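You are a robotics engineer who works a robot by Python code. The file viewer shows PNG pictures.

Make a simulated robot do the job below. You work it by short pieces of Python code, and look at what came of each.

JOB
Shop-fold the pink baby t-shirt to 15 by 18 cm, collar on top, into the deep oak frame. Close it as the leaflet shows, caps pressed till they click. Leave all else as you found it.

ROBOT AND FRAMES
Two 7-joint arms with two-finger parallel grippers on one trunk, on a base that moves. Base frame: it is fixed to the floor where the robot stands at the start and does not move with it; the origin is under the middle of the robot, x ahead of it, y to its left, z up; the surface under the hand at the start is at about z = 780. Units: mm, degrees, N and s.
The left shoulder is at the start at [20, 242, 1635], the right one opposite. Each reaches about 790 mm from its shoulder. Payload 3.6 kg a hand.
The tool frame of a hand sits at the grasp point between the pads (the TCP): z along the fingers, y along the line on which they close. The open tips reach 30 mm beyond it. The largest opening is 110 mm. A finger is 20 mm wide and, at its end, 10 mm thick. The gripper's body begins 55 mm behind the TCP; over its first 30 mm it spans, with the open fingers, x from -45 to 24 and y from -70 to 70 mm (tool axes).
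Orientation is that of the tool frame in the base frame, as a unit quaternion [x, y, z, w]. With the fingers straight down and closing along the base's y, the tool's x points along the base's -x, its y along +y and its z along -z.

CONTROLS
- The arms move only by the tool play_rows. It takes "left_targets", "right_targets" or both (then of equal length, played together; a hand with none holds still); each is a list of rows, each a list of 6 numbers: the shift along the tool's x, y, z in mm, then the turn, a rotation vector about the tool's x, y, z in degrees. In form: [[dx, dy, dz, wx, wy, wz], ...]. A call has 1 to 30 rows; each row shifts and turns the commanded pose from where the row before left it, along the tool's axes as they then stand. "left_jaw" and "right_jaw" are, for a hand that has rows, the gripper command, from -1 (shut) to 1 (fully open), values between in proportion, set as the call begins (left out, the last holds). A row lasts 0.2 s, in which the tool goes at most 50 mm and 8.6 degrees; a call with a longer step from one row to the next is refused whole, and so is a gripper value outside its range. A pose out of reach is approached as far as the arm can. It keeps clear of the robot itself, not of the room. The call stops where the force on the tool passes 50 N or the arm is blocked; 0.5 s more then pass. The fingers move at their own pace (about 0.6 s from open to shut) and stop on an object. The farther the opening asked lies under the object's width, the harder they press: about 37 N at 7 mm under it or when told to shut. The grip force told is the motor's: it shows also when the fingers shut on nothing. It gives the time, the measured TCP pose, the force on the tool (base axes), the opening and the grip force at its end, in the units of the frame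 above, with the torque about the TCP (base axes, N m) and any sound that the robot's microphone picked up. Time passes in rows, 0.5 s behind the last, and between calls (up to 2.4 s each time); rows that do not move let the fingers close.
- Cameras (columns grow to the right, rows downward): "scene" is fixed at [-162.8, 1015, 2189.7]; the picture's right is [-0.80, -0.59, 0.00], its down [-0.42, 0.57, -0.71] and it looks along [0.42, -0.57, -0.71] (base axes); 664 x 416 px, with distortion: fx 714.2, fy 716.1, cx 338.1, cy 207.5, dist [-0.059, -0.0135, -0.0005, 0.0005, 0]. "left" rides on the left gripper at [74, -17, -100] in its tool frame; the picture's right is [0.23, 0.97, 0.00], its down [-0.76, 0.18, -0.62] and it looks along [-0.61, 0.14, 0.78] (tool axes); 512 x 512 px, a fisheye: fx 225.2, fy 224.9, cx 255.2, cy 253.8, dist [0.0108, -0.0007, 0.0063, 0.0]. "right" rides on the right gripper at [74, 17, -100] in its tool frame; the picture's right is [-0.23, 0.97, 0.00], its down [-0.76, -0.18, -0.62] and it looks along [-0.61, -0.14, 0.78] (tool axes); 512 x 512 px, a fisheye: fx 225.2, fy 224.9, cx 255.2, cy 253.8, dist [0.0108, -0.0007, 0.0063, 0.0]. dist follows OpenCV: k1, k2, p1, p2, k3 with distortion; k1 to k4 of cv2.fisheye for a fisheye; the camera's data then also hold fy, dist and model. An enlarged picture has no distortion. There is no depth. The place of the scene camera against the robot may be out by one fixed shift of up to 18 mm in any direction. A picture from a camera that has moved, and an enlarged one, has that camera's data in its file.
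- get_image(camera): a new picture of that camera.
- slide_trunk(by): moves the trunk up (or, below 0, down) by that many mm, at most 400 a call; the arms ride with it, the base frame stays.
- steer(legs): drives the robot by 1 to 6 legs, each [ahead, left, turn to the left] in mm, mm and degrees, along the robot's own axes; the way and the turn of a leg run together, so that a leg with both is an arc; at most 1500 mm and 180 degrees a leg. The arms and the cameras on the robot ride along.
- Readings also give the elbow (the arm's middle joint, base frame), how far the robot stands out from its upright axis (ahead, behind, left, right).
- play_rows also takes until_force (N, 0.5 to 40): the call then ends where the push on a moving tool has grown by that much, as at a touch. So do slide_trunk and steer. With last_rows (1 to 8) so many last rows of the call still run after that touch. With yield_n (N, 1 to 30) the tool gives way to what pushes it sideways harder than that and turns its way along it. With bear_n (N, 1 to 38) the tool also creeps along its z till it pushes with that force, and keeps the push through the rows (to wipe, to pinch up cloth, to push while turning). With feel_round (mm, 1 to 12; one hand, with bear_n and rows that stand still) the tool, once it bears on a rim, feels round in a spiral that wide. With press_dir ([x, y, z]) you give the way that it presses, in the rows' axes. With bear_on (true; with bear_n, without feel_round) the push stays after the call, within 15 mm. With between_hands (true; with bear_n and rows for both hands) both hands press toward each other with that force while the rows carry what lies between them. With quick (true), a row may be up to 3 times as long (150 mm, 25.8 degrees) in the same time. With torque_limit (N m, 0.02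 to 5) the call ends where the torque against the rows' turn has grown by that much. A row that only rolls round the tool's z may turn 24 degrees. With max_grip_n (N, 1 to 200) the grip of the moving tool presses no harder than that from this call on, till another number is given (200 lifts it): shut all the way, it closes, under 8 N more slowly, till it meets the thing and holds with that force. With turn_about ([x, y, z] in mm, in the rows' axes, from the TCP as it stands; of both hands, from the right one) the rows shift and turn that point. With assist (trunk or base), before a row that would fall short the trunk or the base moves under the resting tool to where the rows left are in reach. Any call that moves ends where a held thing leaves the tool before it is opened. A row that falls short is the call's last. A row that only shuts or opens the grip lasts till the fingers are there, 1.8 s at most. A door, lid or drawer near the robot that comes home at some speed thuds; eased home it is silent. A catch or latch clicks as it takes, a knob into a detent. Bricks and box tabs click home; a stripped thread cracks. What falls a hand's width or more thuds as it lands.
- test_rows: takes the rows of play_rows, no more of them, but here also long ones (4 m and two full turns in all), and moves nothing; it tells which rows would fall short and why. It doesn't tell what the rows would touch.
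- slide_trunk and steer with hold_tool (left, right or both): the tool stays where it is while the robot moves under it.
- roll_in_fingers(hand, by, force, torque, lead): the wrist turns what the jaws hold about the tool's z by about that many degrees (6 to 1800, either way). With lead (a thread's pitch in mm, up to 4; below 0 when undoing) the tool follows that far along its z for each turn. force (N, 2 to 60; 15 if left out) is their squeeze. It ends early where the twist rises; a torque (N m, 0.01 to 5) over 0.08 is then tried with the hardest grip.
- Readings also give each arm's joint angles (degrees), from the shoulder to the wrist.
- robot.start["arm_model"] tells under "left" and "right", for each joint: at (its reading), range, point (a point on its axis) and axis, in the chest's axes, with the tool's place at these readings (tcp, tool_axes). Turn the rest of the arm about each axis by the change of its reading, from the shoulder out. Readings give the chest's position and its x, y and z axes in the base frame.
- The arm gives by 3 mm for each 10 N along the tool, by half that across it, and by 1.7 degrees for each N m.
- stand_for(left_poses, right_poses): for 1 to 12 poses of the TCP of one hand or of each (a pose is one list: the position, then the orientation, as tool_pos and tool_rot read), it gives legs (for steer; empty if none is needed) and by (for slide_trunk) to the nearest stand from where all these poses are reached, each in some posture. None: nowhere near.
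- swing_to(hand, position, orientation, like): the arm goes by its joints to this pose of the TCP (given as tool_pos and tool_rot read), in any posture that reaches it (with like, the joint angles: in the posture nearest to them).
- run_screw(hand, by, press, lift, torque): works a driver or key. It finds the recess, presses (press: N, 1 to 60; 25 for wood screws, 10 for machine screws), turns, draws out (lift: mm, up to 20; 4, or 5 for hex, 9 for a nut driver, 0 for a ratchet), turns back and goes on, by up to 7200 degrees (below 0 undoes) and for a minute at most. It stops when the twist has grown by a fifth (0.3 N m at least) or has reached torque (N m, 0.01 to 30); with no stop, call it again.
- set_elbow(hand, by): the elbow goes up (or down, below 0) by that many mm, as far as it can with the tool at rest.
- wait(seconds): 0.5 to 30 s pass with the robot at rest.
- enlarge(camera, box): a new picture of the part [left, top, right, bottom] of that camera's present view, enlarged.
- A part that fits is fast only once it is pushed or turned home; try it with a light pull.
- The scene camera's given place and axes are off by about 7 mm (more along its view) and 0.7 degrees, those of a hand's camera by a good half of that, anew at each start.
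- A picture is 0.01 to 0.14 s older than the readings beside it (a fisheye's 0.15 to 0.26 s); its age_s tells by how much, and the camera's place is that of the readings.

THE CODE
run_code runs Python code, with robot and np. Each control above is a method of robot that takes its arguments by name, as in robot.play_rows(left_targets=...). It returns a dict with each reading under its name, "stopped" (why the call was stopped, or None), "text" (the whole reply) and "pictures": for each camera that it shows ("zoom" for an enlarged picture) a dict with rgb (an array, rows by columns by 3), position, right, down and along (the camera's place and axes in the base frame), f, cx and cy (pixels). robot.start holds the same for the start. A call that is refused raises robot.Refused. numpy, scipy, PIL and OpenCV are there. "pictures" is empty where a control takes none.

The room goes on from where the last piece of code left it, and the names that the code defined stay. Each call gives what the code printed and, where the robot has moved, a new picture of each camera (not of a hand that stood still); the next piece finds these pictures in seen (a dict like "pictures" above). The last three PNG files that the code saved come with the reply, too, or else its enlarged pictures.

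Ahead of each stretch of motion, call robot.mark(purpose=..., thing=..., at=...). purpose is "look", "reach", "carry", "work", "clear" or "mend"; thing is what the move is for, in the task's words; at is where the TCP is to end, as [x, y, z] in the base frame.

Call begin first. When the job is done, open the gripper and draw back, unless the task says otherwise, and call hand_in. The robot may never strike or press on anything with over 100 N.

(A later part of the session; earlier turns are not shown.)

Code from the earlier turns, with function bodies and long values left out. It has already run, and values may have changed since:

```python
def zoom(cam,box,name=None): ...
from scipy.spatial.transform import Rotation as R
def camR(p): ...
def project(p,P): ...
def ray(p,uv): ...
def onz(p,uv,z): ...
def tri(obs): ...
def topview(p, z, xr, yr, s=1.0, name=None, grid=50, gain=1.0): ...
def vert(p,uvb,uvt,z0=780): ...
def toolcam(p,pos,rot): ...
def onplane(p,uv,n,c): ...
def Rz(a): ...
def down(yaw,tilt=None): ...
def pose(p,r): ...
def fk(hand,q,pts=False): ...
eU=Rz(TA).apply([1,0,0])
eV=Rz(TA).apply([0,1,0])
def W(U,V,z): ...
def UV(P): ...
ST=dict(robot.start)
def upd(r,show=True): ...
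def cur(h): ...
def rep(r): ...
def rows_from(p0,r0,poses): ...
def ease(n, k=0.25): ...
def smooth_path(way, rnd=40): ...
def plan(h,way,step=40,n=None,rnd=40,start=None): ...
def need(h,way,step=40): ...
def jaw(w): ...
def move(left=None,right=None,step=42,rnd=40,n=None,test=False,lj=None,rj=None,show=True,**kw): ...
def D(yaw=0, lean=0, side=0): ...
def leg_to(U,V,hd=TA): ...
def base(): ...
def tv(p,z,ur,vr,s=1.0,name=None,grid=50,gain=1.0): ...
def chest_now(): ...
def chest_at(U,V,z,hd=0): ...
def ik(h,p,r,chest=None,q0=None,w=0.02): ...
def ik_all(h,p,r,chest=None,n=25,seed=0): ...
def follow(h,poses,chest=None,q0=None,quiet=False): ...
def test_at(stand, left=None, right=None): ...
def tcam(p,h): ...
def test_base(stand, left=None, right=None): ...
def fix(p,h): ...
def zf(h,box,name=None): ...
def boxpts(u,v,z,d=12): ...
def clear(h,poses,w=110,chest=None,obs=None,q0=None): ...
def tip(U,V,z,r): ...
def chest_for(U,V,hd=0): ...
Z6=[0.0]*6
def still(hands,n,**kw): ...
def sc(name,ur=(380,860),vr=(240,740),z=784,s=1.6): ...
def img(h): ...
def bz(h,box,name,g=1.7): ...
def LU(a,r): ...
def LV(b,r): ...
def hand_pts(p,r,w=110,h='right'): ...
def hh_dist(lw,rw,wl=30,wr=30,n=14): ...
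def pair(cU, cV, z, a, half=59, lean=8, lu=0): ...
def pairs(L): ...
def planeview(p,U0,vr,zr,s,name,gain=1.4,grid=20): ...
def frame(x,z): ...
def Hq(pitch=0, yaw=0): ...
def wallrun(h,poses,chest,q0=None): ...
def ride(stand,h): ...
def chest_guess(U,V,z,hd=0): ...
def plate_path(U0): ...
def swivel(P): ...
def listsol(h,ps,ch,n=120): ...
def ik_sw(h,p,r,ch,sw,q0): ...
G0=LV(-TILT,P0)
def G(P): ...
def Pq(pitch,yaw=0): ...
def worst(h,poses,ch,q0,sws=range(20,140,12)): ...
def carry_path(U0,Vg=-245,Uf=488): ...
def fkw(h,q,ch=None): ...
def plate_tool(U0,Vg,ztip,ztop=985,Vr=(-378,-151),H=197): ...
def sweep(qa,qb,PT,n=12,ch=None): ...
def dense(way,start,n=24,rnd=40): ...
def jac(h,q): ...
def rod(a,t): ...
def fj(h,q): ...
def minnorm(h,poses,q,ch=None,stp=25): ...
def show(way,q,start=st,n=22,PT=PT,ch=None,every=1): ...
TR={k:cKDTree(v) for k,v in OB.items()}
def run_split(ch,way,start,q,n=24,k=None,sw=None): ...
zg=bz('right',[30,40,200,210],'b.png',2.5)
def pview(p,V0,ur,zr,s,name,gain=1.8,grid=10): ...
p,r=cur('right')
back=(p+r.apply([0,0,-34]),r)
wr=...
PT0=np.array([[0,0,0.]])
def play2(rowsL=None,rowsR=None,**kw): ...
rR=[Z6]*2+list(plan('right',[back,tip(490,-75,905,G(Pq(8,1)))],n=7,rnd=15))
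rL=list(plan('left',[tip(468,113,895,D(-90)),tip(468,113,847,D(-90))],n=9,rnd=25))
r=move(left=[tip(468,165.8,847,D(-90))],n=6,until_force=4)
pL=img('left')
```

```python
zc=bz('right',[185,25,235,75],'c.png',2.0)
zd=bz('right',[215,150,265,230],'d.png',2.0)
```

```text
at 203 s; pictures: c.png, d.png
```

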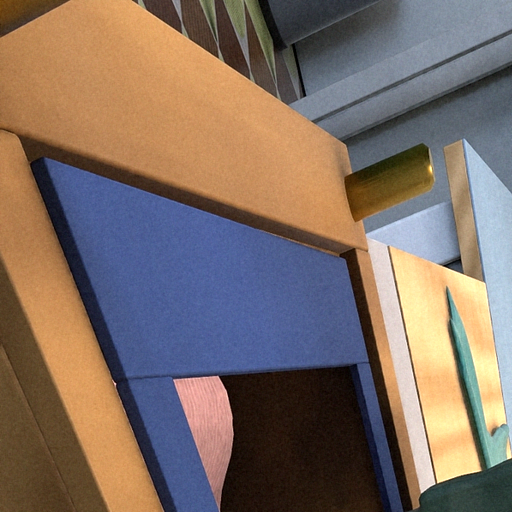

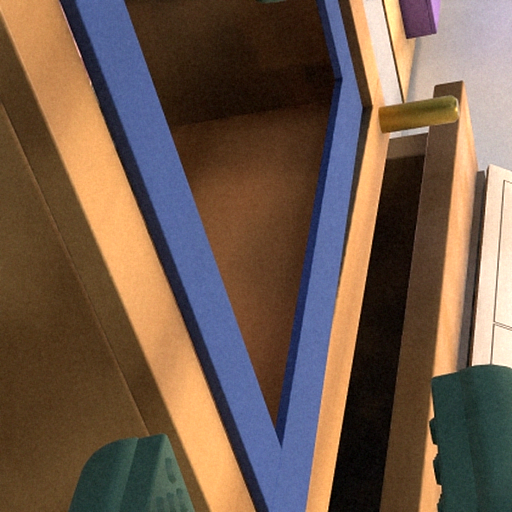

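```python
r=move(left=[tip(468,168.3,847,D(-90))],n=2,until_force=3)
zc=bz('right',[185,25,235,75],'c.png',2.0)
zd=bz('right',[215,150,265,230],'d.png',2.0)
pL=img('left'); tv(pL,857,(330,610),(80,240),3,'l.png',grid=20,gain=1.5)
```

```text
t 204.1 stopped: None
  left UVz [468.15 166.9  877.3 ] z [-0.  0. -1.] x [-0.  1.  0.] F [-0.3, -0.4, 0.0] w 99.6 g 0.1
  right UVz [ 484.14 -103.67  908.8 ] z [ 0.19  0.97 -0.14] x [-0.98  0.19 -0.03] F [0.1, -0.1, -0.6] w 29.8 g 0.0
  > left joints allow a turn about the tool's z of: [220.0, -130.0]
at 204 s; pictures: scene, c.png, d.png, l.png
```

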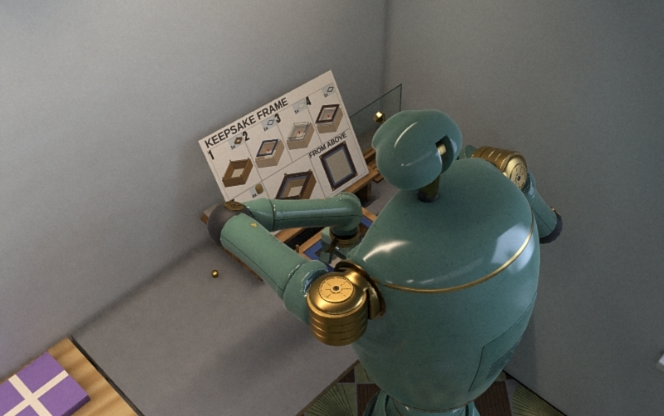

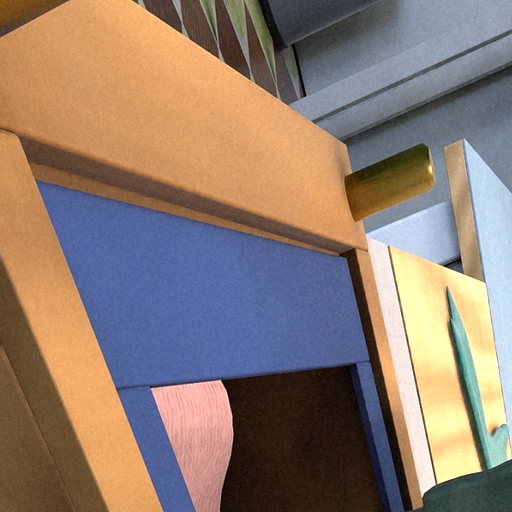

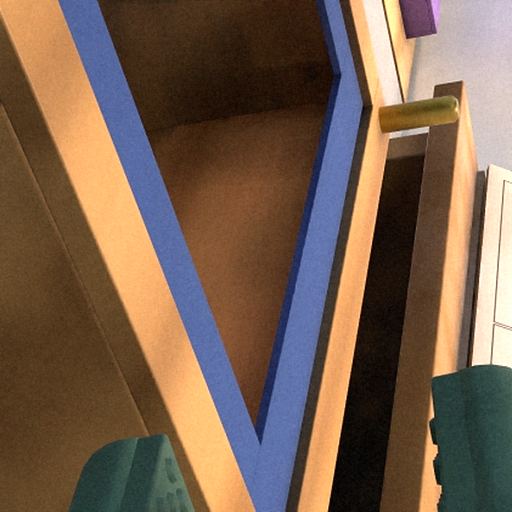

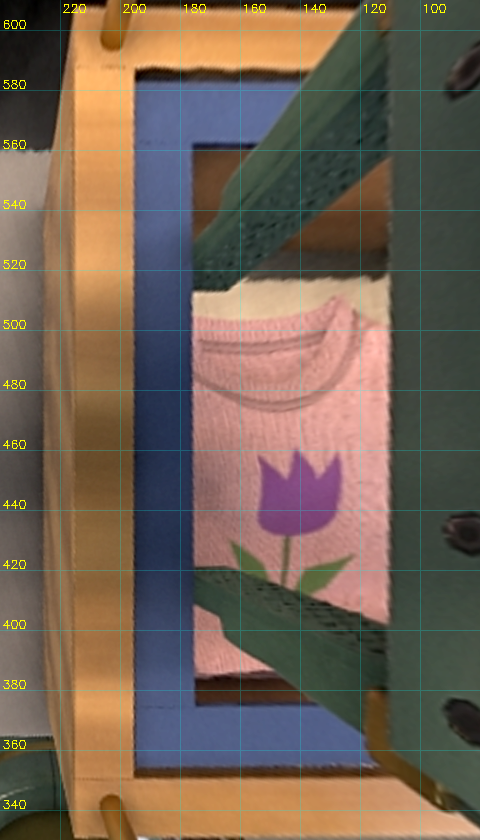

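```python
wr=[tip(555,-150,1020,G(Pq(52,35))),tip(680,-235,1045,G(Pq(88,84))),tip(763,-245,1022,G0)]
show(wr,ST['right_joint angles'],cur('right'),18,PT0,every=3)
wl=[tip(468,160,880,D(-90)),tip(468,160,958,D(-90))]
t_=move(right=wr,left=wl,test=True)
if 'every row' in t_['text']:
    robot.mark(purpose='reach',thing='glass in the rack',at=[float(x) for x in tip(765,-245,955,G0)[0]])
    n=need('right',wr,42)
    r=play2(plan('left',wl,n=7,rnd=10),plan('right',wr,n=n,rnd=40))
    print(ST['right_joint angles'],UV(np.array(ST['right_elbow'])),UV(np.array(ST['chest position'])))
    z1=bz('right',[110,0,300,290],'a.png',2.2); ps=bz('scene',[350,50,430,130],'s.png',1.6)
    pL=img('left'); tv(pL,860,(320,620),(-70,240),2.6,'l.png',grid=20,gain=1.5)
```

```text
1 [492. -77. 909.] [ -10.   35.   21.  102.  154. -110.   36.] [ 174. -223.  952.] sw 50 lea 147/126 sta 149/121 wal 292/158 box 100/66 gla 276/232 pin 146/116 zmin 914
4 [ 514. -101.  948.] [  -1.   49.   15.  102.  156. -116.   40.] [ 225. -278.  997.] sw 55 lea 142/119 sta 144/122 wal 270/139 box 146/113 gla 248/194 pin 162/129 zmin 960
7 [ 546. -139. 1004.] [  28.   65.   -6.   98.  161. -130.   45.] [ 301. -318. 1081.] sw 62 lea 146/121 sta 171/139 wal 238/103 box 214/182 gla 214/163 pin 210/178 zmin 1025
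10 [ 593. -177. 1027.] [  56.   61.  -26.   88.  167. -153.   41.] [ 363. -306. 1111.] sw 58 lea 137/111 sta 190/156 wal 206/68 box 256/225 gla 175/135 pin 248/216 zmin 1053
13 [ 649. -215. 1038.] [  68.   55.  -31.   77.  166. -172.   27.] [ 406. -284. 1126.] sw 52 lea 139/114 sta 214/182 wal 174/38 box 293/259 gla 136/110 pin 288/254 zmin 1067
16 [ 728. -241. 1032.] [  77.   39.  -23.   53.  158. -194.   14.] [ 468. -227. 1136.] sw 35 lea 150/114 sta 222/190 wal 151/21 box 326/294 gla 83/49 pin 326/294 zmin 1061
18 [ 763. -245. 1022.] [  86.   30.  -14.   30.  154. -213.   15.] [ 501. -186. 1172.] sw 19 lea 161/117 sta 216/185 wal 147/19 box 339/307 gla 66/35 pin 340/309 zmin 1051
22 rows: every row is in reach
t 209.0 stopped: None
  left UVz [468.58 160.91 988.2 ] z [-0.  0. -1.] x [-0.  1.  0.] F [0.3, 0.0, 0.0] w 99.6 g 0.1
  right UVz [ 763.28 -251.05 1051.7 ] z [-0.    0.21 -0.98] x [-0.   -0.98 -0.21] F [-0.2, 0.0, -0.5] w 29.8 g 0.1
  > left joints allow a turn about the tool's z of: [260.0, -180.0]
  > right joints allow a turn about the tool's z of: [220.0, -120.0]
[89.4, 34.7, -38.3, 29.9, 108.7, -137.6, -48.5] [ 493.06 -199.3  1184.  ] [ 206.32  203.66 1202.  ]
at 209 s; pictures: scene, right, left, a.png, s.png, l.png
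```

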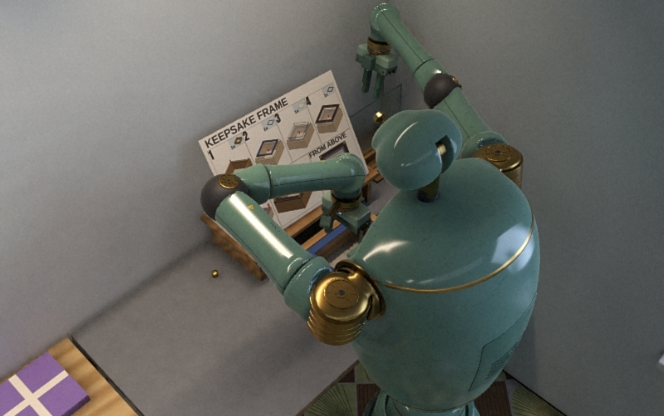

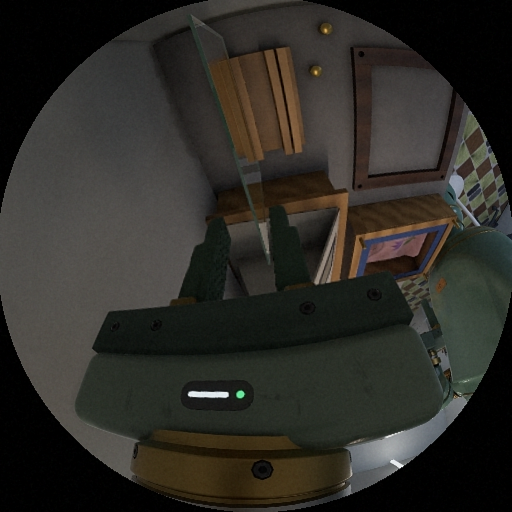

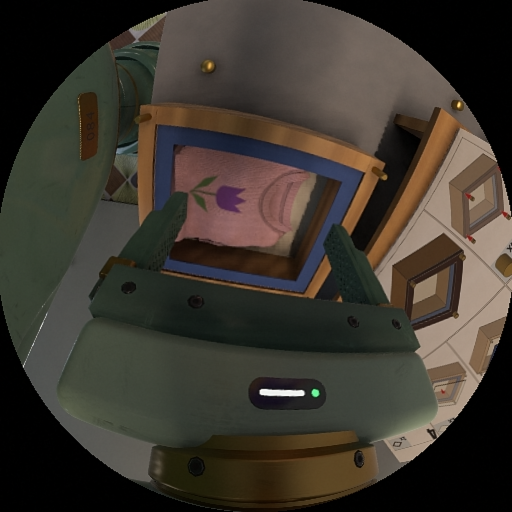

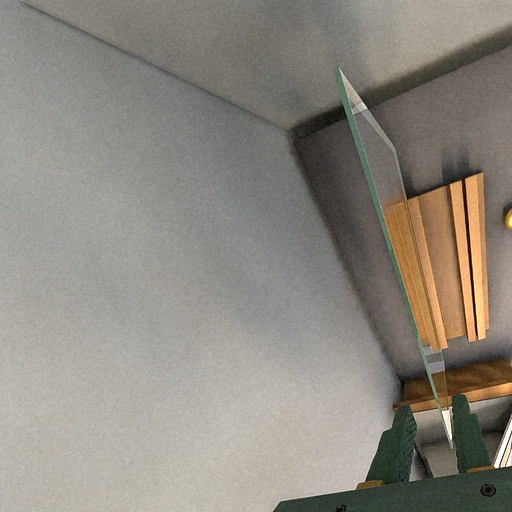

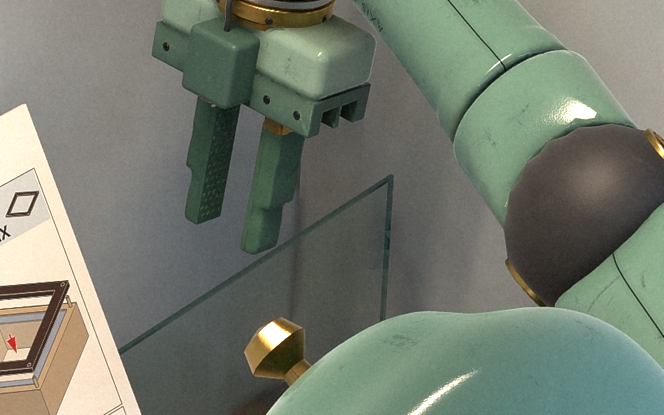

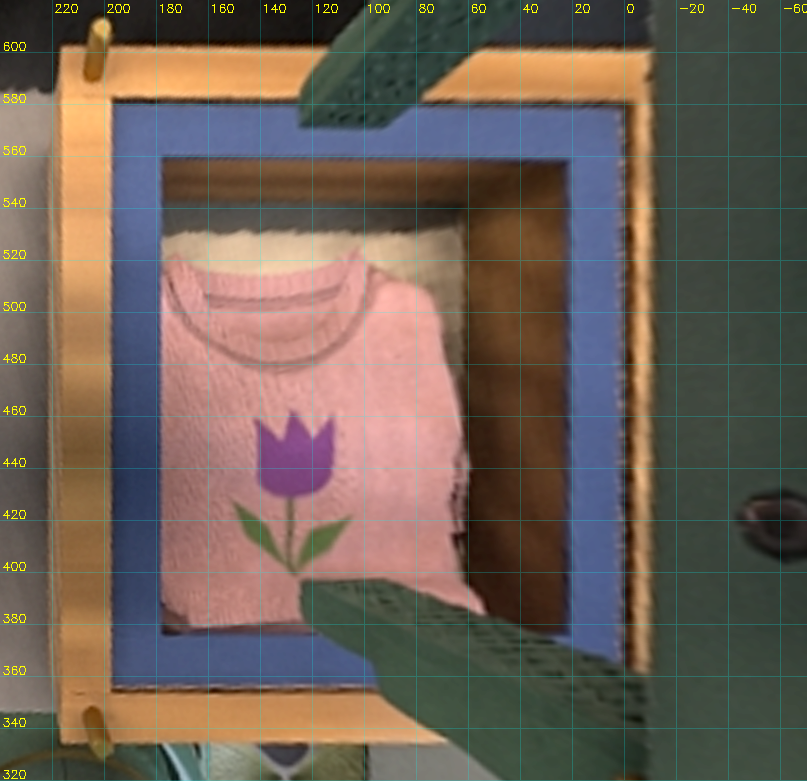

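```python
for zt in(980,984,988): print(zt,np.round(UV(onz(z1,(337.5,69),zt)),1),np.round(UV(onz(z1,(451.5,448),zt)),1))
print('bottom',UV(onz(z1,(396,150),786)))
X,e=tri([(z1,(337.5,69)),(zg,(39,128))]); print(UV(X),e)
print(swivel(ik('right',*cur('right'))[2]))
```

```text
980 [ 763.4 -380.7  980. ] [ 764.3 -140.9  980. ]
984 [ 762.9 -379.8  984. ] [ 763.7 -146.2  984. ]
988 [ 762.3 -378.9  988. ] [ 763.1 -151.5  988. ]
bottom [ 759.13 -377.83  786.  ]
[ 762.57 -378.54  986.62] [0.7, 0.7]
42.68766047987939
at 209 s; pictures: none, as the robot has not moved
```

```python
Gg=LU(-1,G0)
r=move(right=[tip(762.5,-245,958,Gg)],n=6)
z1=bz('right',[180,130,320,270],'a.png',2.0)
for zt in(984,): print(ST['right_joint angles'])
```

```text
t 210.5 stopped: None
  left UVz [468.68 160.92 988.2 ] z [-0.  0. -1.] x [-0.  1.  0.] F [0.2, 0.0, 0.1] w 99.6 g 0.1
  right UVz [ 762.42 -251.36  986.9 ] z [-0.01  0.21 -0.98] x [-0.01 -0.98 -0.21] F [0.2, -0.3, -0.3] w 29.8 g 0.1
  > right joints allow a turn about the tool's z of: [230.0, -110.0]
[82.9, 34.2, -37.8, 28.7, 102.2, -126.8, -57.3]
at 211 s; pictures: scene, right, a.png
```

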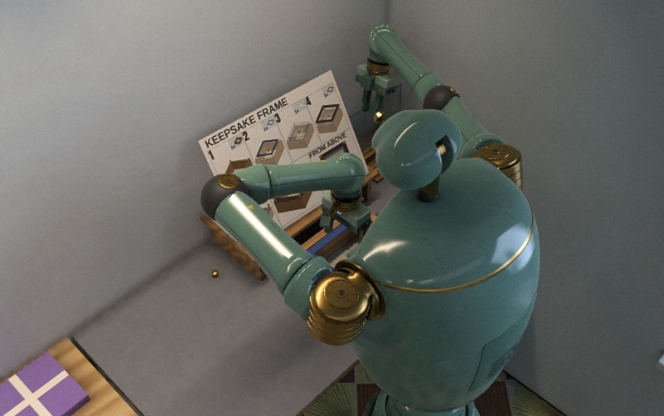

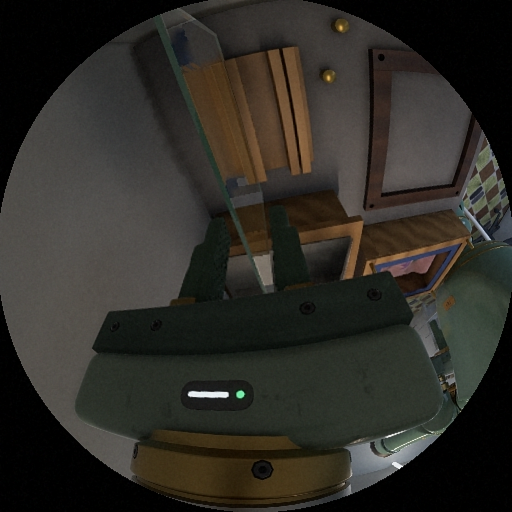

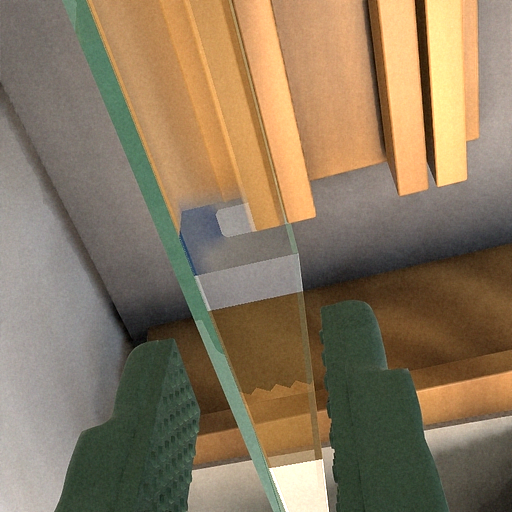

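```python
print([np.round(UV(onz(z1,uv,985)),1) for uv in[(72,0),(180,262),(279,510)]])
robot.mark(purpose='carry',thing='glass',at=[float(x) for x in tip(490,-26,868,G(Pq(2)))[0]])
r=still(['right'],1,right_jaw=-1,max_grip_n=200)
r=move(right=[tip(763.5,-245,1016,Gg)],n=7)
ps=bz('scene',[350,50,440,150],'s.png',1.6)
```

```text
[array([ 762.8, -323.7,  985. ]), array([ 762.5, -290.6,  985. ]), array([ 762.6, -229.2,  985. ])]
t 211.3 stopped: None
  left UVz [468.61 160.71 988.2 ] z [-0.  0. -1.] x [-0.  1.  0.] F [0.1, 0.0, -0.1] w 99.6 g 0.0
  right UVz [ 762.7  -251.22  987.1 ] z [-0.02  0.2  -0.98] x [-0.   -0.98 -0.2 ] F [-2.0, 0.8, -0.7] w 2.2 g 37.2
  > right joints allow a turn about the tool's z of: [230.0, -110.0]
t 213.1 stopped: None
  left UVz [468.05 161.14 988.  ] z [ 0. -0. -1.] x [-0.  1. -0.] F [0.4, -0.1, -0.3] w 99.6 g 0.0
  right UVz [ 764.5  -251.91 1045.  ] z [-0.02  0.21 -0.98] x [-0.   -0.98 -0.21] F [0.0, 0.0, -3.4] w 2.2 g 37.2
  > right joints allow a turn about the tool's z of: [230.0, -120.0]
at 213 s; pictures: scene, right, s.png
```

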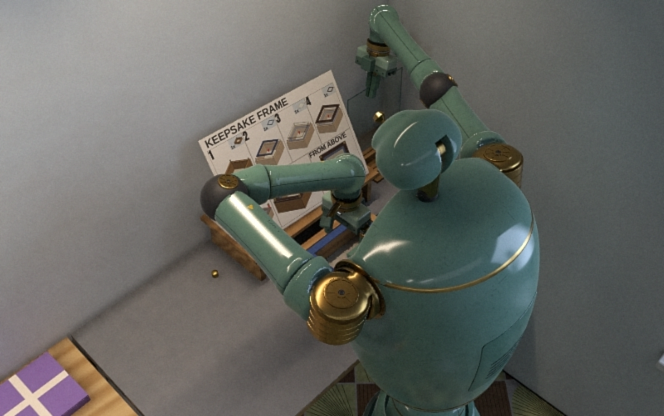

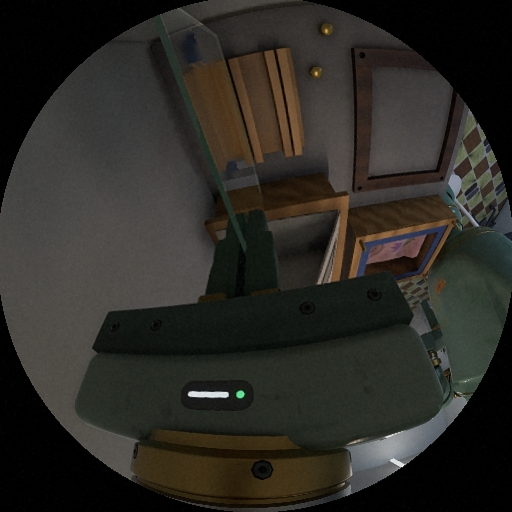

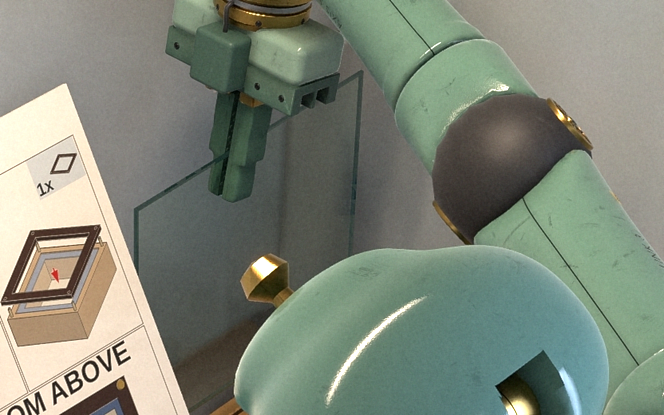

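```python
PG=plate_tool(762.5,-245,958,985,(-379,-152),198)
TR.pop('glass',None)
w1=[tip(615,-240,1022,G(Pq(86,86))),tip(550,-178,1016,G(Pq(68,48)))]
w2g=[tip(507,-125,1016,G(Pq(38,14))),tip(489,-55,950,G(Pq(12,1.5))),tip(490,-30,895,G(Pq(2.5,-0.7)))]
show(w1+w2g,ST['right_joint angles'],cur('right'),28,PG)
move(right=w1+w2g,test=True)
```

```text
1 [ 756. -245. 1016.] [  87.   36.  -35.   34.  110. -141.  -45.] [ 490. -206. 1172.] sw 41 lea 71/117 sta 35/181 wal 19/17 box 199/300 pin 215/303 zmin 845
2 [ 742. -245. 1017.] [  82.   39.  -34.   43.  118. -147.  -35.] [ 476. -222. 1155.] sw 43 lea 63/117 sta 35/181 wal 20/18 box 188/294 pin 205/296 zmin 846
3 [ 723. -244. 1017.] [  78.   44.  -35.   53.  127. -151.  -27.] [ 458. -242. 1143.] sw 47 lea 56/116 sta 34/181 wal 20/18 box 174/286 pin 191/288 zmin 846
4 [ 698. -243. 1018.] [  75.   50.  -37.   63.  135. -151.  -20.] [ 434. -264. 1137.] sw 52 lea 52/116 sta 33/181 wal 21/20 box 157/278 pin 174/278 zmin 847
5 [ 668. -242. 1020.] [  71.   56.  -38.   73.  140. -149.  -15.] [ 405. -287. 1135.] sw 58 lea 49/120 sta 32/181 wal 23/21 box 140/270 pin 157/269 zmin 849
6 [ 636. -240. 1021.] [  67.   63.  -38.   83.  144. -146.  -12.] [ 375. -307. 1138.] sw 62 lea 45/130 sta 30/181 wal 25/22 box 127/264 pin 143/262 zmin 850
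7 [ 612. -234. 1021.] [  64.   67.  -38.   89.  147. -142.   -8.] [ 354. -319. 1143.] sw 66 lea 43/137 sta 33/178 wal 31/26 box 116/259 pin 131/256 zmin 850
8 [ 599. -225. 1020.] [  64.   69.  -40.   91.  148. -139.   -2.] [ 344. -324. 1148.] sw 69 lea 40/137 sta 35/173 wal 42/32 box 103/251 pin 117/247 zmin 849
9 [ 588. -215. 1019.] [  63.   71.  -41.   94.  150. -136.    3.] [ 337. -327. 1151.] sw 71 lea 39/137 sta 39/169 wal 55/41 box 90/243 pin 104/238 zmin 848
10 [ 578. -205. 1018.] [  63.   73.  -42.   96.  151. -133.    9.] [ 329. -331. 1154.] sw 73 lea 42/137 sta 45/165 wal 69/51 box 77/235 pin 92/230 zmin 849
11 [ 568. -195. 1018.] [  62.   75.  -42.   98.  152. -130.   14.] [ 320. -334. 1158.] sw 75 lea 48/137 sta 50/162 wal 84/61 box 64/227 pin 80/223 zmin 851
12 [ 557. -185. 1017.] [  60.   77.  -43.  101.  152. -125.   18.] [ 311. -337. 1162.] sw 77 lea 54/138 sta 55/161 wal 101/72 box 52/220 pin 70/216 zmin 854
13 [ 549. -176. 1016.] [  59.   79.  -43.  103.  153. -121.   22.] [ 302. -340. 1166.] sw 79 lea 59/139 sta 60/160 wal 117/81 box 39/214 pin 60/211 zmin 858
14 [ 541. -168. 1016.] [  56.   81.  -43.  104.  154. -115.   22.] [ 291. -344. 1171.] sw 82 lea 64/141 sta 64/160 wal 132/87 box 22/209 pin 47/206 zmin 861
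15 [ 534. -159. 1015.] [  54.   84.  -43.  104.  156. -109.   21.] [ 279. -346. 1178.] sw 85 lea 69/143 sta 68/161 wal 147/92 box 15/205 pin 38/203 zmin 866
16 [ 528. -151. 1015.] [  51.   87.  -44.  106.  158. -102.   20.] [ 267. -349. 1187.] sw 89 lea 73/145 sta 71/162 wal 163/99 box 21/200 pin 34/199 zmin 873
17 [ 522. -143. 1016.] [ 49.  90. -45. 107. 161. -95.  18.] [ 255. -350. 1198.] sw 93 lea 76/148 sta 73/164 wal 179/107 box 28/195 pin 34/195 zmin 882
18 [ 515. -136. 1016.] [ 47.  93. -48. 109. 164. -88.  15.] [ 244. -351. 1209.] sw 97 lea 79/152 sta 74/166 wal 196/116 box 36/190 pin 39/192 zmin 893
19 [ 510. -127. 1014.] [ 45.  96. -51. 111. 167. -81.  12.] [ 234. -351. 1220.] sw 102 lea 80/154 sta 74/167 wal 214/124 box 43/182 pin 35/187 zmin 903
20 [ 505. -115. 1006.] [ 44.  98. -55. 113. 171. -75.   6.] [ 229. -351. 1224.] sw 106 lea 80/154 sta 73/164 wal 233/135 box 48/167 pin 23/176 zmin 908
21 [500. -99. 992.] [ 42.  97. -60. 114. 176. -69.  -2.] [ 230. -351. 1220.] sw 110 lea 81/150 sta 71/158 wal 254/149 box 48/145 pin 38/159 zmin 908
22 [496. -83. 977.] [ 41.  96. -65. 114. 182. -64. -11.] [ 234. -351. 1210.] sw 114 lea 80/148 sta 69/152 wal 275/159 box 49/122 pin 50/142 zmin 909
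23 [492. -68. 962.] [ 39.  93. -69. 114. 188. -61. -20.] [ 240. -351. 1197.] sw 117 lea 78/140 sta 66/140 wal 296/170 box 51/101 pin 54/128 zmin 911
24 [491. -56. 946.] [ 37.  90. -72. 112. 194. -60. -27.] [ 248. -350. 1180.] sw 119 lea 72/131 sta 61/128 wal 313/179 box 50/80 pin 51/116 zmin 910
25 [490. -46. 929.] [ 35.  86. -74. 110. 198. -61. -32.] [ 256. -348. 1160.] sw 120 lea 66/121 sta 57/119 wal 324/189 box 44/61 pin 40/106 zmin 903
26 [490. -38. 914.] [ 33.  83. -75. 107. 201. -63. -36.] [ 263. -344. 1142.] sw 121 lea 60/115 sta 53/115 wal 333/196 box 37/44 pin 27/100 zmin 897
27 [490. -33. 902.] [ 32.  80. -75. 105. 203. -64. -37.] [ 267. -340. 1127.] sw 121 lea 55/113 sta 50/113 wal 337/201 box 31/31 pin 19/96 zmin 891
28 [490. -30. 895.] [ 31.  78. -76. 103. 205. -65. -38.] [ 270. -338. 1118.] sw 121 lea 53/112 sta 48/114 wal 340/205 box 28/23 pin 16/95 zmin 888
26 rows: right hand would fall short: row 25, 26 (row 25: joint 3, 6 at its end (1 is at the shoulder); short by 9.0 mm and 2.0 degrees; another posture of the arm reaches the last pose; with assist the robot looks for a place from which the rows are in reach)
at 213 s; pictures: scene
```

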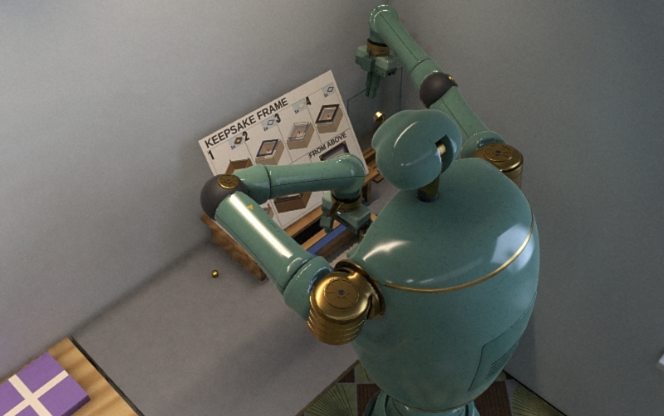

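```python
r=move(right=w1,rnd=30,step=36)
ok=not r['stopped']
if ok:
    ez=ST['right_elbow'][2]; print('elbow',UV(np.array(ST['right_elbow'])))
    P=ik_sw('right',*cur('right'),chest_now(),63.5,ST['right_joint angles'])[2]
    upd(robot.set_elbow(hand='right',by=float(round(P[3][2]-ez))),False); print(ST['right_joint angles'])
    o=minnorm('right',dense(w2g,cur('right'),18),ST['right_joint angles']); print('end sw',swivel(o[-1][1]),'elbV',min(x[1][3][1] for x in o))
    t_=move(right=w2g,test=True)
    if 'every row' in t_['text'] and 25<swivel(o[-1][1])<65:
        r=move(right=w2g,rnd=35,step=34)
        za=bz('left',[120,95,220,215],'a.png',1.8)
        zb=bz('left',[290,145,400,305],'b.png',1.8)
        zd=zf('right',[90,20,290,250]); pview(zd,-23,(320,620),(770,920),4,'c.png')
```

```text
t 216.2 stopped: None
  left UVz [467.85 161.12 987.9 ] z [ 0. -0. -1.] x [-0.  1. -0.] F [0.4, -0.2, -0.2] w 99.6 g 0.1
  right UVz [ 554.07 -189.08 1043.7 ] z [-0.13  0.4  -0.91] x [-0.71 -0.67 -0.19] F [0.1, -0.2, -3.2] w 2.2 g 37.2
  > right joints allow a turn about the tool's z of: [150.0, -220.0]
elbow [ 301.8  -340.96 1174.1 ]
[39.8, 68.0, -13.7, 102.9, 158.3, -143.4, 39.9]
end sw 39.035556497291964 elbV -329.63056242830623
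15 rows: every row is in reach
t 221.5 stopped: None
  left UVz [467.63 161.29 988.1 ] z [ 0. -0. -1.] x [-0.  1. -0.] F [0.1, 0.4, -0.3] w 99.6 g 0.0
  right UVz [481.87 -58.11 896.7 ] z [ 0.21  0.98 -0.04] x [-0.98  0.21 -0.  ] F [0.0, -0.1, -3.4] w 2.2 g 36.6
  > right joints allow a turn about the tool's z of: [160.0, -240.0]
at 221 s; pictures: scene, right, a.png, b.png, c.png
```

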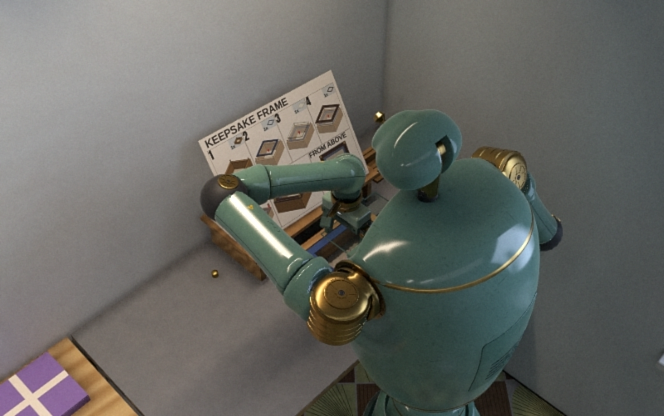

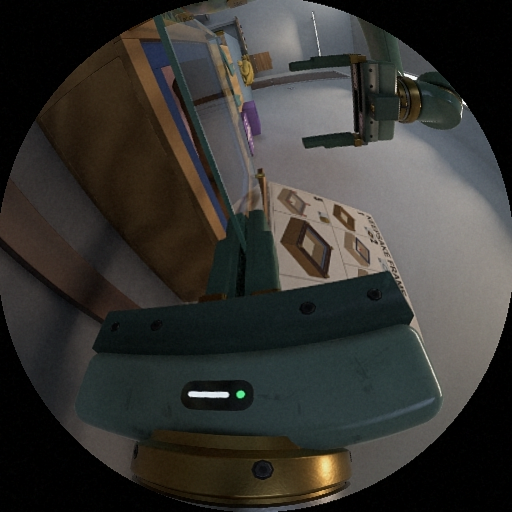

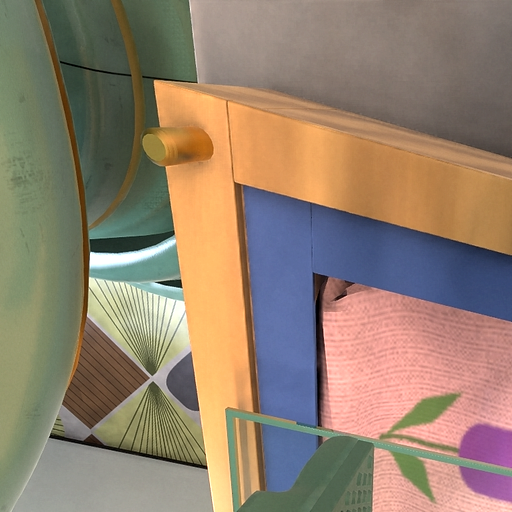

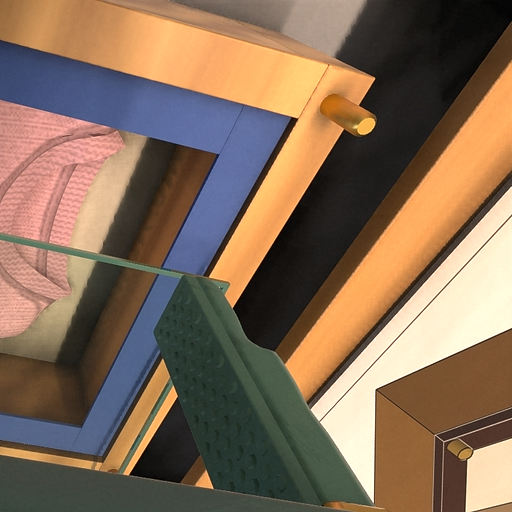

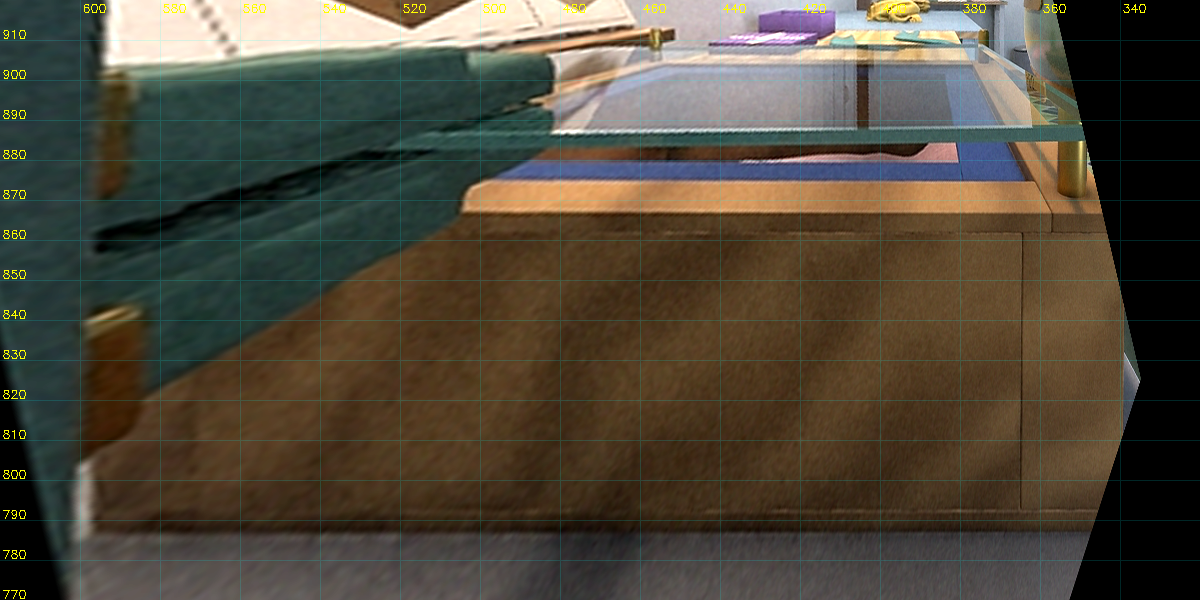

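```python
for n_,p_,uv in[('reb NL',za,(234,183)),('reb FL',zb,(299,119)),('reb N',za,(250,380)),('reb F',zb,(212,266))]: print(n_,np.round(UV(onz(p_,uv,860)),1))
for z in(878,881,884,887): print(z,'glass',np.round(UV(onz(za,(226,408),z)),1),np.round(UV(onz(zb,(229,284),z)),1),'far edge',np.round(UV(onz(zb,(124,474),z+6.5)),1),'near',np.round(UV(onz(za,(233,505),z+2)),1))
p,r_=cur('right'); print(UV(p+r_.apply([0,0,30])))
```

```text
reb NL [354.2 196.8 860. ]
reb FL [584.5 196.8 860. ]
reb N [354.1 137.7 860. ]
reb F [582.7 130.9 860. ]
878 glass [352.9 133.8 878. ] [583.2 132.7 878. ] far edge [583.1  14.  884.5] near [352.5  97.5 880. ]
881 glass [354.3 135.3 881. ] [581.3 134.1 881. ] far edge [581.1  17.3 887.5] near [353.9  99.5 883. ]
884 glass [355.6 136.7 884. ] [579.4 135.6 884. ] far edge [579.1  20.5 890.5] near [355.2 101.4 886. ]
887 glass [357.  138.1 887. ] [577.4 137.  887. ] far edge [577.1  23.8 893.5] near [356.6 103.4 889. ]
[488.26 -28.82 895.42]
at 221 s; pictures: none, as the robot has not moved
```

```python
Rg=Rz(0.2)*R.from_rotvec(1.3*eU,degrees=True)*r_
print(np.round(UV(Rg.as_matrix().T),3))
r=move(right=[tip(489.2,-26,873.5,Rg)],n=5)
za=bz('left',[120,95,220,215],'a.png',1.8)
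zb=bz('left',[290,145,400,305],'b.png',1.8)
zd=zf('right',[90,20,290,250]); pview(zd,-23,(320,620),(770,920),4,'c.png')
```

```text
[[-0.98  0.21  0.  ]
 [ 0.01  0.02  1.  ]
 [ 0.21  0.98 -0.02]]
t 222.8 stopped: None
  left UVz [467.74 161.2  988.  ] z [ 0. -0. -1.] x [-0.  1. -0.] F [0.2, 0.2, -0.3] w 99.6 g 0.0
  right UVz [482.99 -55.75 874.  ] z [ 0.21  0.98 -0.02] x [-0.98  0.21  0.  ] F [-0.1, 0.0, -3.1] w 2.2 g 36.8
  > right joints allow a turn about the tool's z of: [170.0, -240.0]
at 223 s; pictures: scene, right, a.png, b.png, c.png
```

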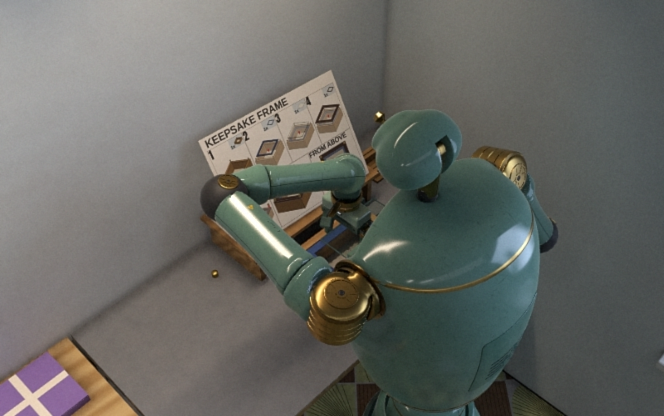

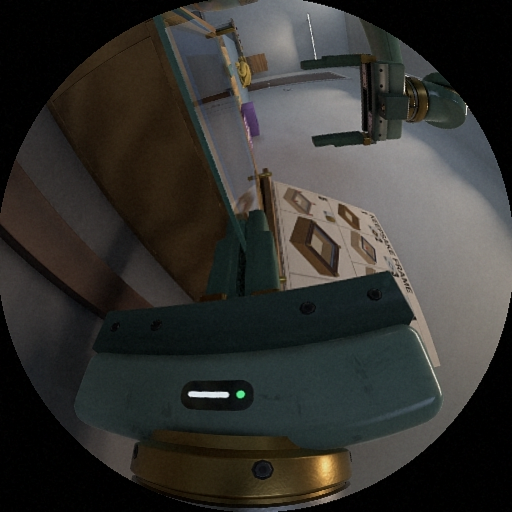

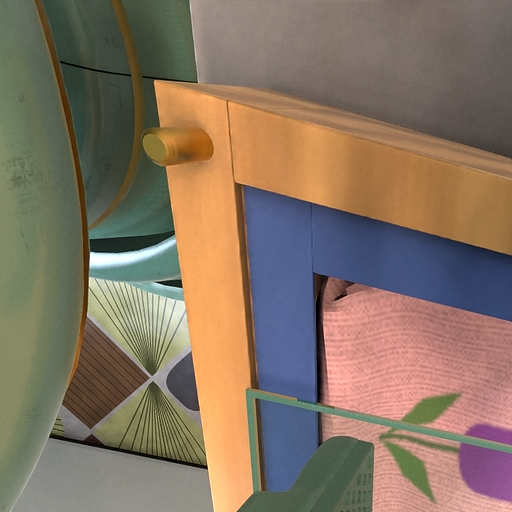

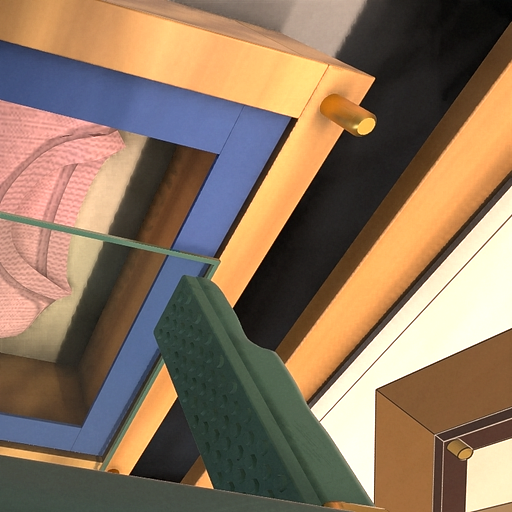

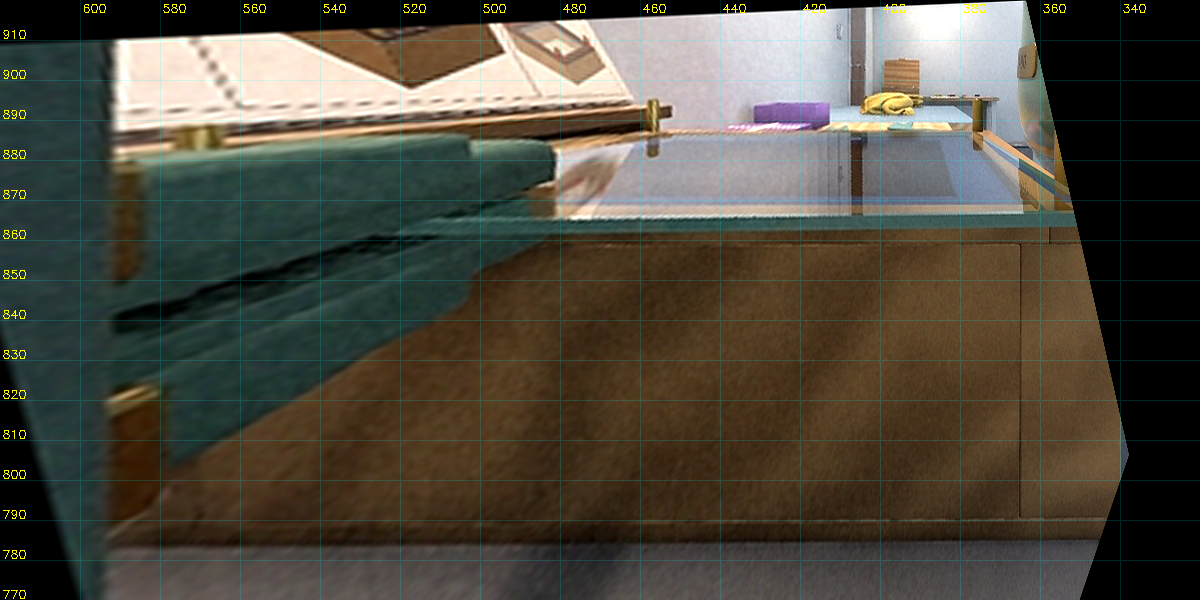

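```python
for z in(864,866,868): print(z,'glass',np.round(UV(onz(za,(246,389),z+1)),1),np.round(UV(onz(zb,(220,261),z-1)),1),'far edge',np.round(UV(onz(zb,(105,471),z+2)),1),'near',np.round(UV(onz(za,(252,490),z+2)),1))
p,r_=cur('right'); Rg=R.from_rotvec(-0.6*eV,degrees=True)*r_
print('near side dz',(R.from_rotvec(-0.6*eV,degrees=True).apply(-110*eU))[2])
r=move(right=[tip(489.3,-26,866.5,Rg)],n=4,until_force=3.5)
za=bz('left',[120,95,220,215],'a.png',1.8)
zb=bz('left',[290,145,400,305],'b.png',1.8)
zd=zf('right',[90,20,290,250]); pview(zd,-23,(320,620),(770,920),4,'c.png')
```

```text
864 glass [354.6 136.2 865. ] [583.2 135.3 863. ] far edge [583.5  -5.9 866. ] near [354.   96.7 866. ]
866 glass [355.5 137.1 867. ] [582.  136.2 865. ] far edge [582.3  -3.7 868. ] near [354.8  97.9 868. ]
868 glass [356.3 137.9 869. ] [580.8 137.  867. ] far edge [581.1  -1.6 870. ] near [355.7  99.1 870. ]
near side dz -1.1518962527870371
t 224.1 stopped: None
  left UVz [467.63 161.29 988.  ] z [ 0. -0. -1.] x [-0.  1. -0.] F [0.1, 0.3, -0.4] w 99.6 g 0.0
  right UVz [483.38 -55.61 868.  ] z [ 0.21  0.98 -0.01] x [-0.98  0.21 -0.01] F [0.3, -1.2, 0.0] w 2.2 g 37.4
  > right joints allow a turn about the tool's z of: [170.0, -240.0]
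at 224 s; pictures: scene, right, a.png, b.png, c.png
```

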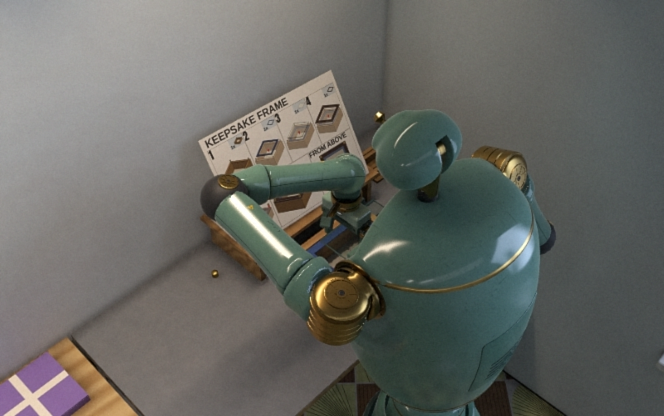

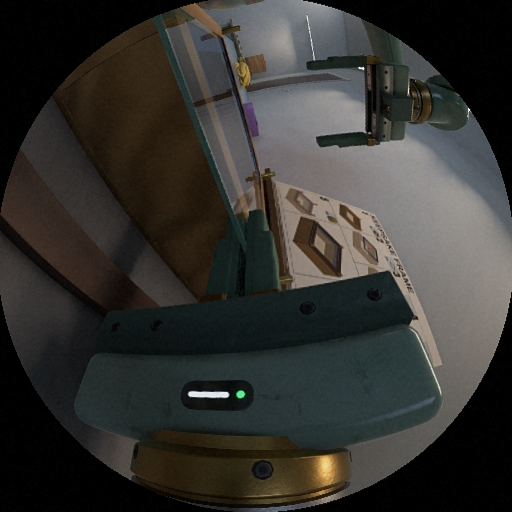

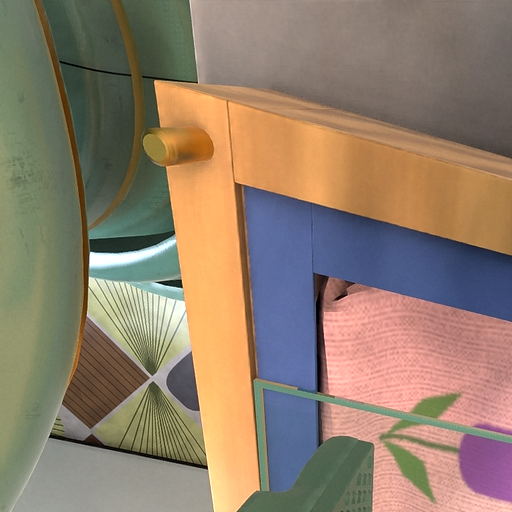

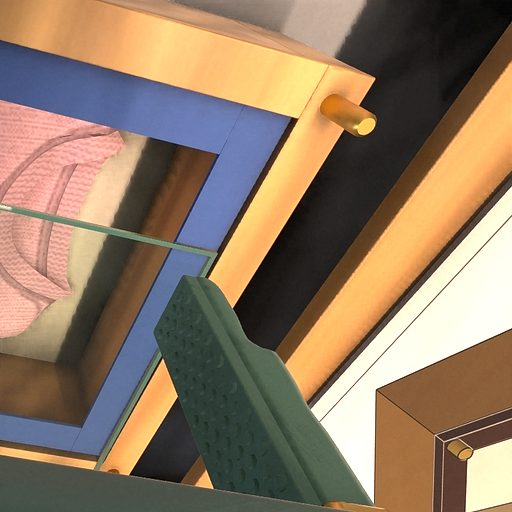

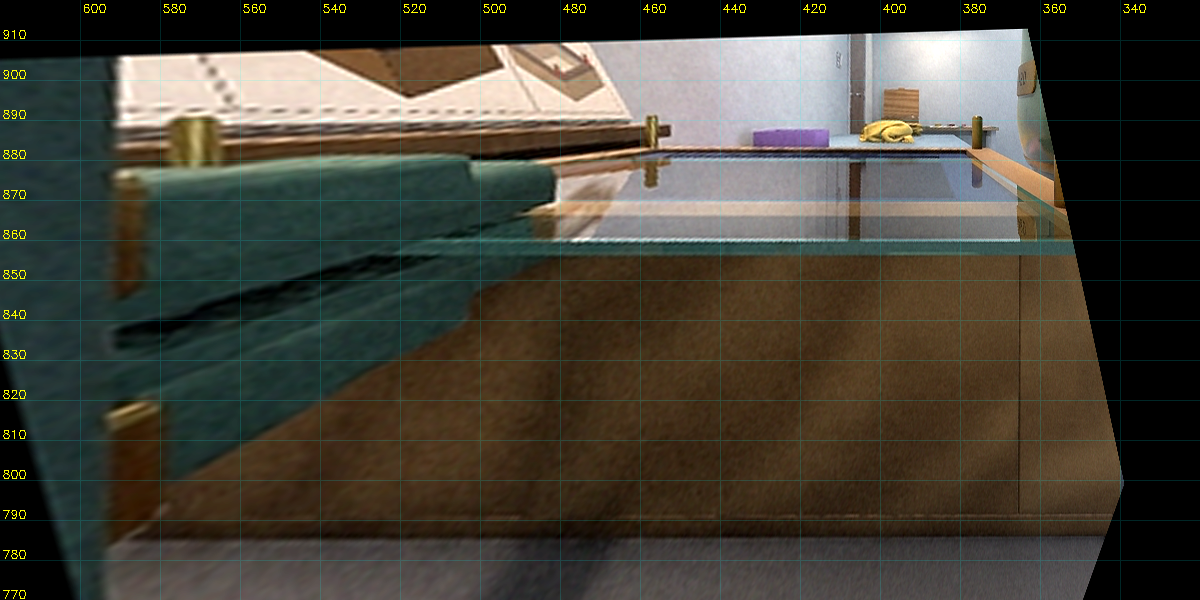

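```python
za=bz('left',[148,168,176,196],'a.png',2.0)
zb=bz('left',[328,206,356,234],'b.png',2.0)
zc=bz('left',[298,272,326,300],'c.png',2.0)
```

```text
at 224 s; pictures: a.png, b.png, c.png
```

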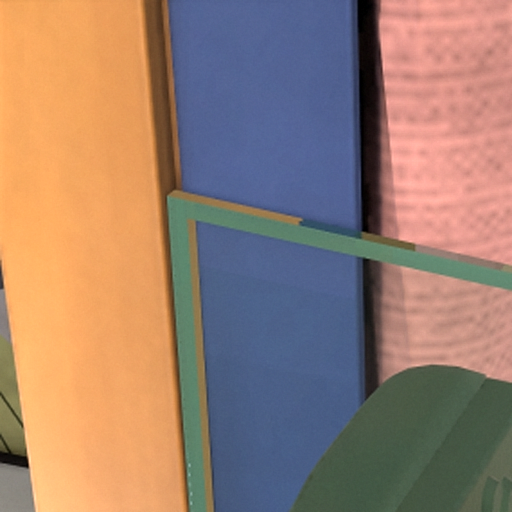

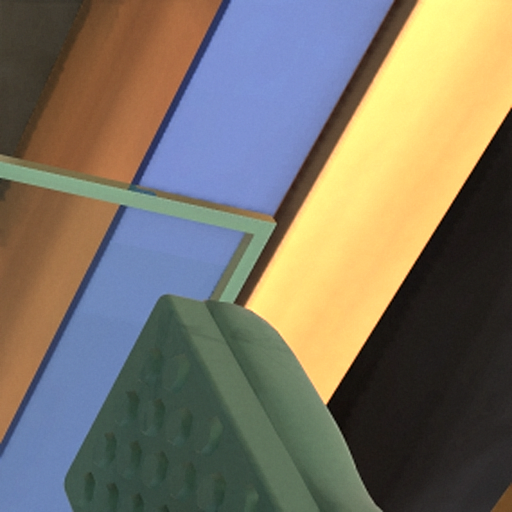

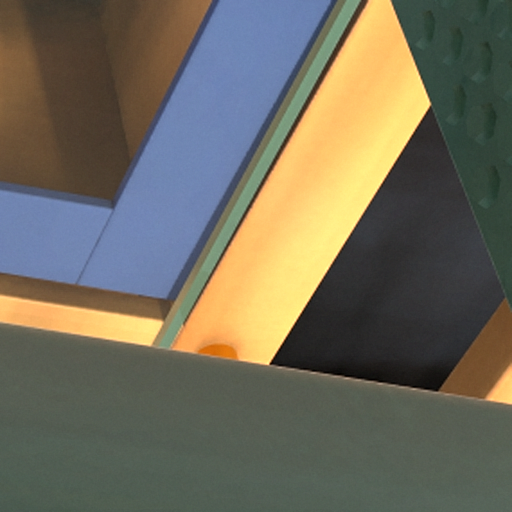

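```python
robot.mark(purpose='reach',thing='glass, to slide it home',at=[float(x) for x in tip(468,108,861,D(-90))[0]])
p,r_=cur('right'); back=(p+r_.apply([0,0,-42]),r_)
rR=[Z6]*2+list(plan('right',[back,tip(490,-80,905,G(Pq(8,1)))],n=7,rnd=12))
rL=list(plan('left',[tip(468,108,900,D(-90)),tip(468,108,867,D(-90))],n=9,rnd=25))
r=play2(rL,rR,right_jaw=jaw(30),left_jaw=jaw(40))
r=move(left=[tip(468,108,857,D(-90))],n=4,until_force=4)
pL=img('left'); tv(pL,860,(330,610),(40,230),3,'l.png',grid=20,gain=1.5)
print(ST['left_ft_torque'])
```

```text
t 226.4 stopped: None
  left UVz [468.06 107.75 897.2 ] z [-0. -0. -1.] x [ 0.01  1.   -0.  ] F [0.5, 0.3, 0.0] w 39.6 g 0.0
  right UVz [ 483.92 -108.43  908.3 ] z [ 0.2   0.97 -0.14] x [-0.98  0.19 -0.03] F [0.2, -0.3, -0.8] w 30.2 g 0.1
  > left joints allow a turn about the tool's z of: [230.0, -140.0]
  > right joints allow a turn about the tool's z of: [160.0, -240.0]
t 227.5 stopped: stopped in row 3 (left hand): the force on the tool changed by as much as was asked; the commanded pose now lies on the row's line, as far along as the tool got
  left UVz [468.46 107.79 894.4 ] z [-0.01 -0.   -1.  ] x [ 0.01  1.   -0.  ] F [0.2, 0.5, 1.3] w 39.6 g 0.1
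  right UVz [ 484.24 -108.59  908.8 ] z [ 0.2   0.97 -0.14] x [-0.98  0.19 -0.03] F [-0.1, 0.0, -0.8] w 30.2 g 0.1
  > left joints allow a turn about the tool's z of: [220.0, -140.0]
  > stopped in row 3 (left hand): the force on the tool changed by as much as was asked; the commanded pose now lies on the row's line, as far along as the tool got
[-0.02, 0.04, 0.0]
at 228 s; pictures: scene, right, left, l.png
```

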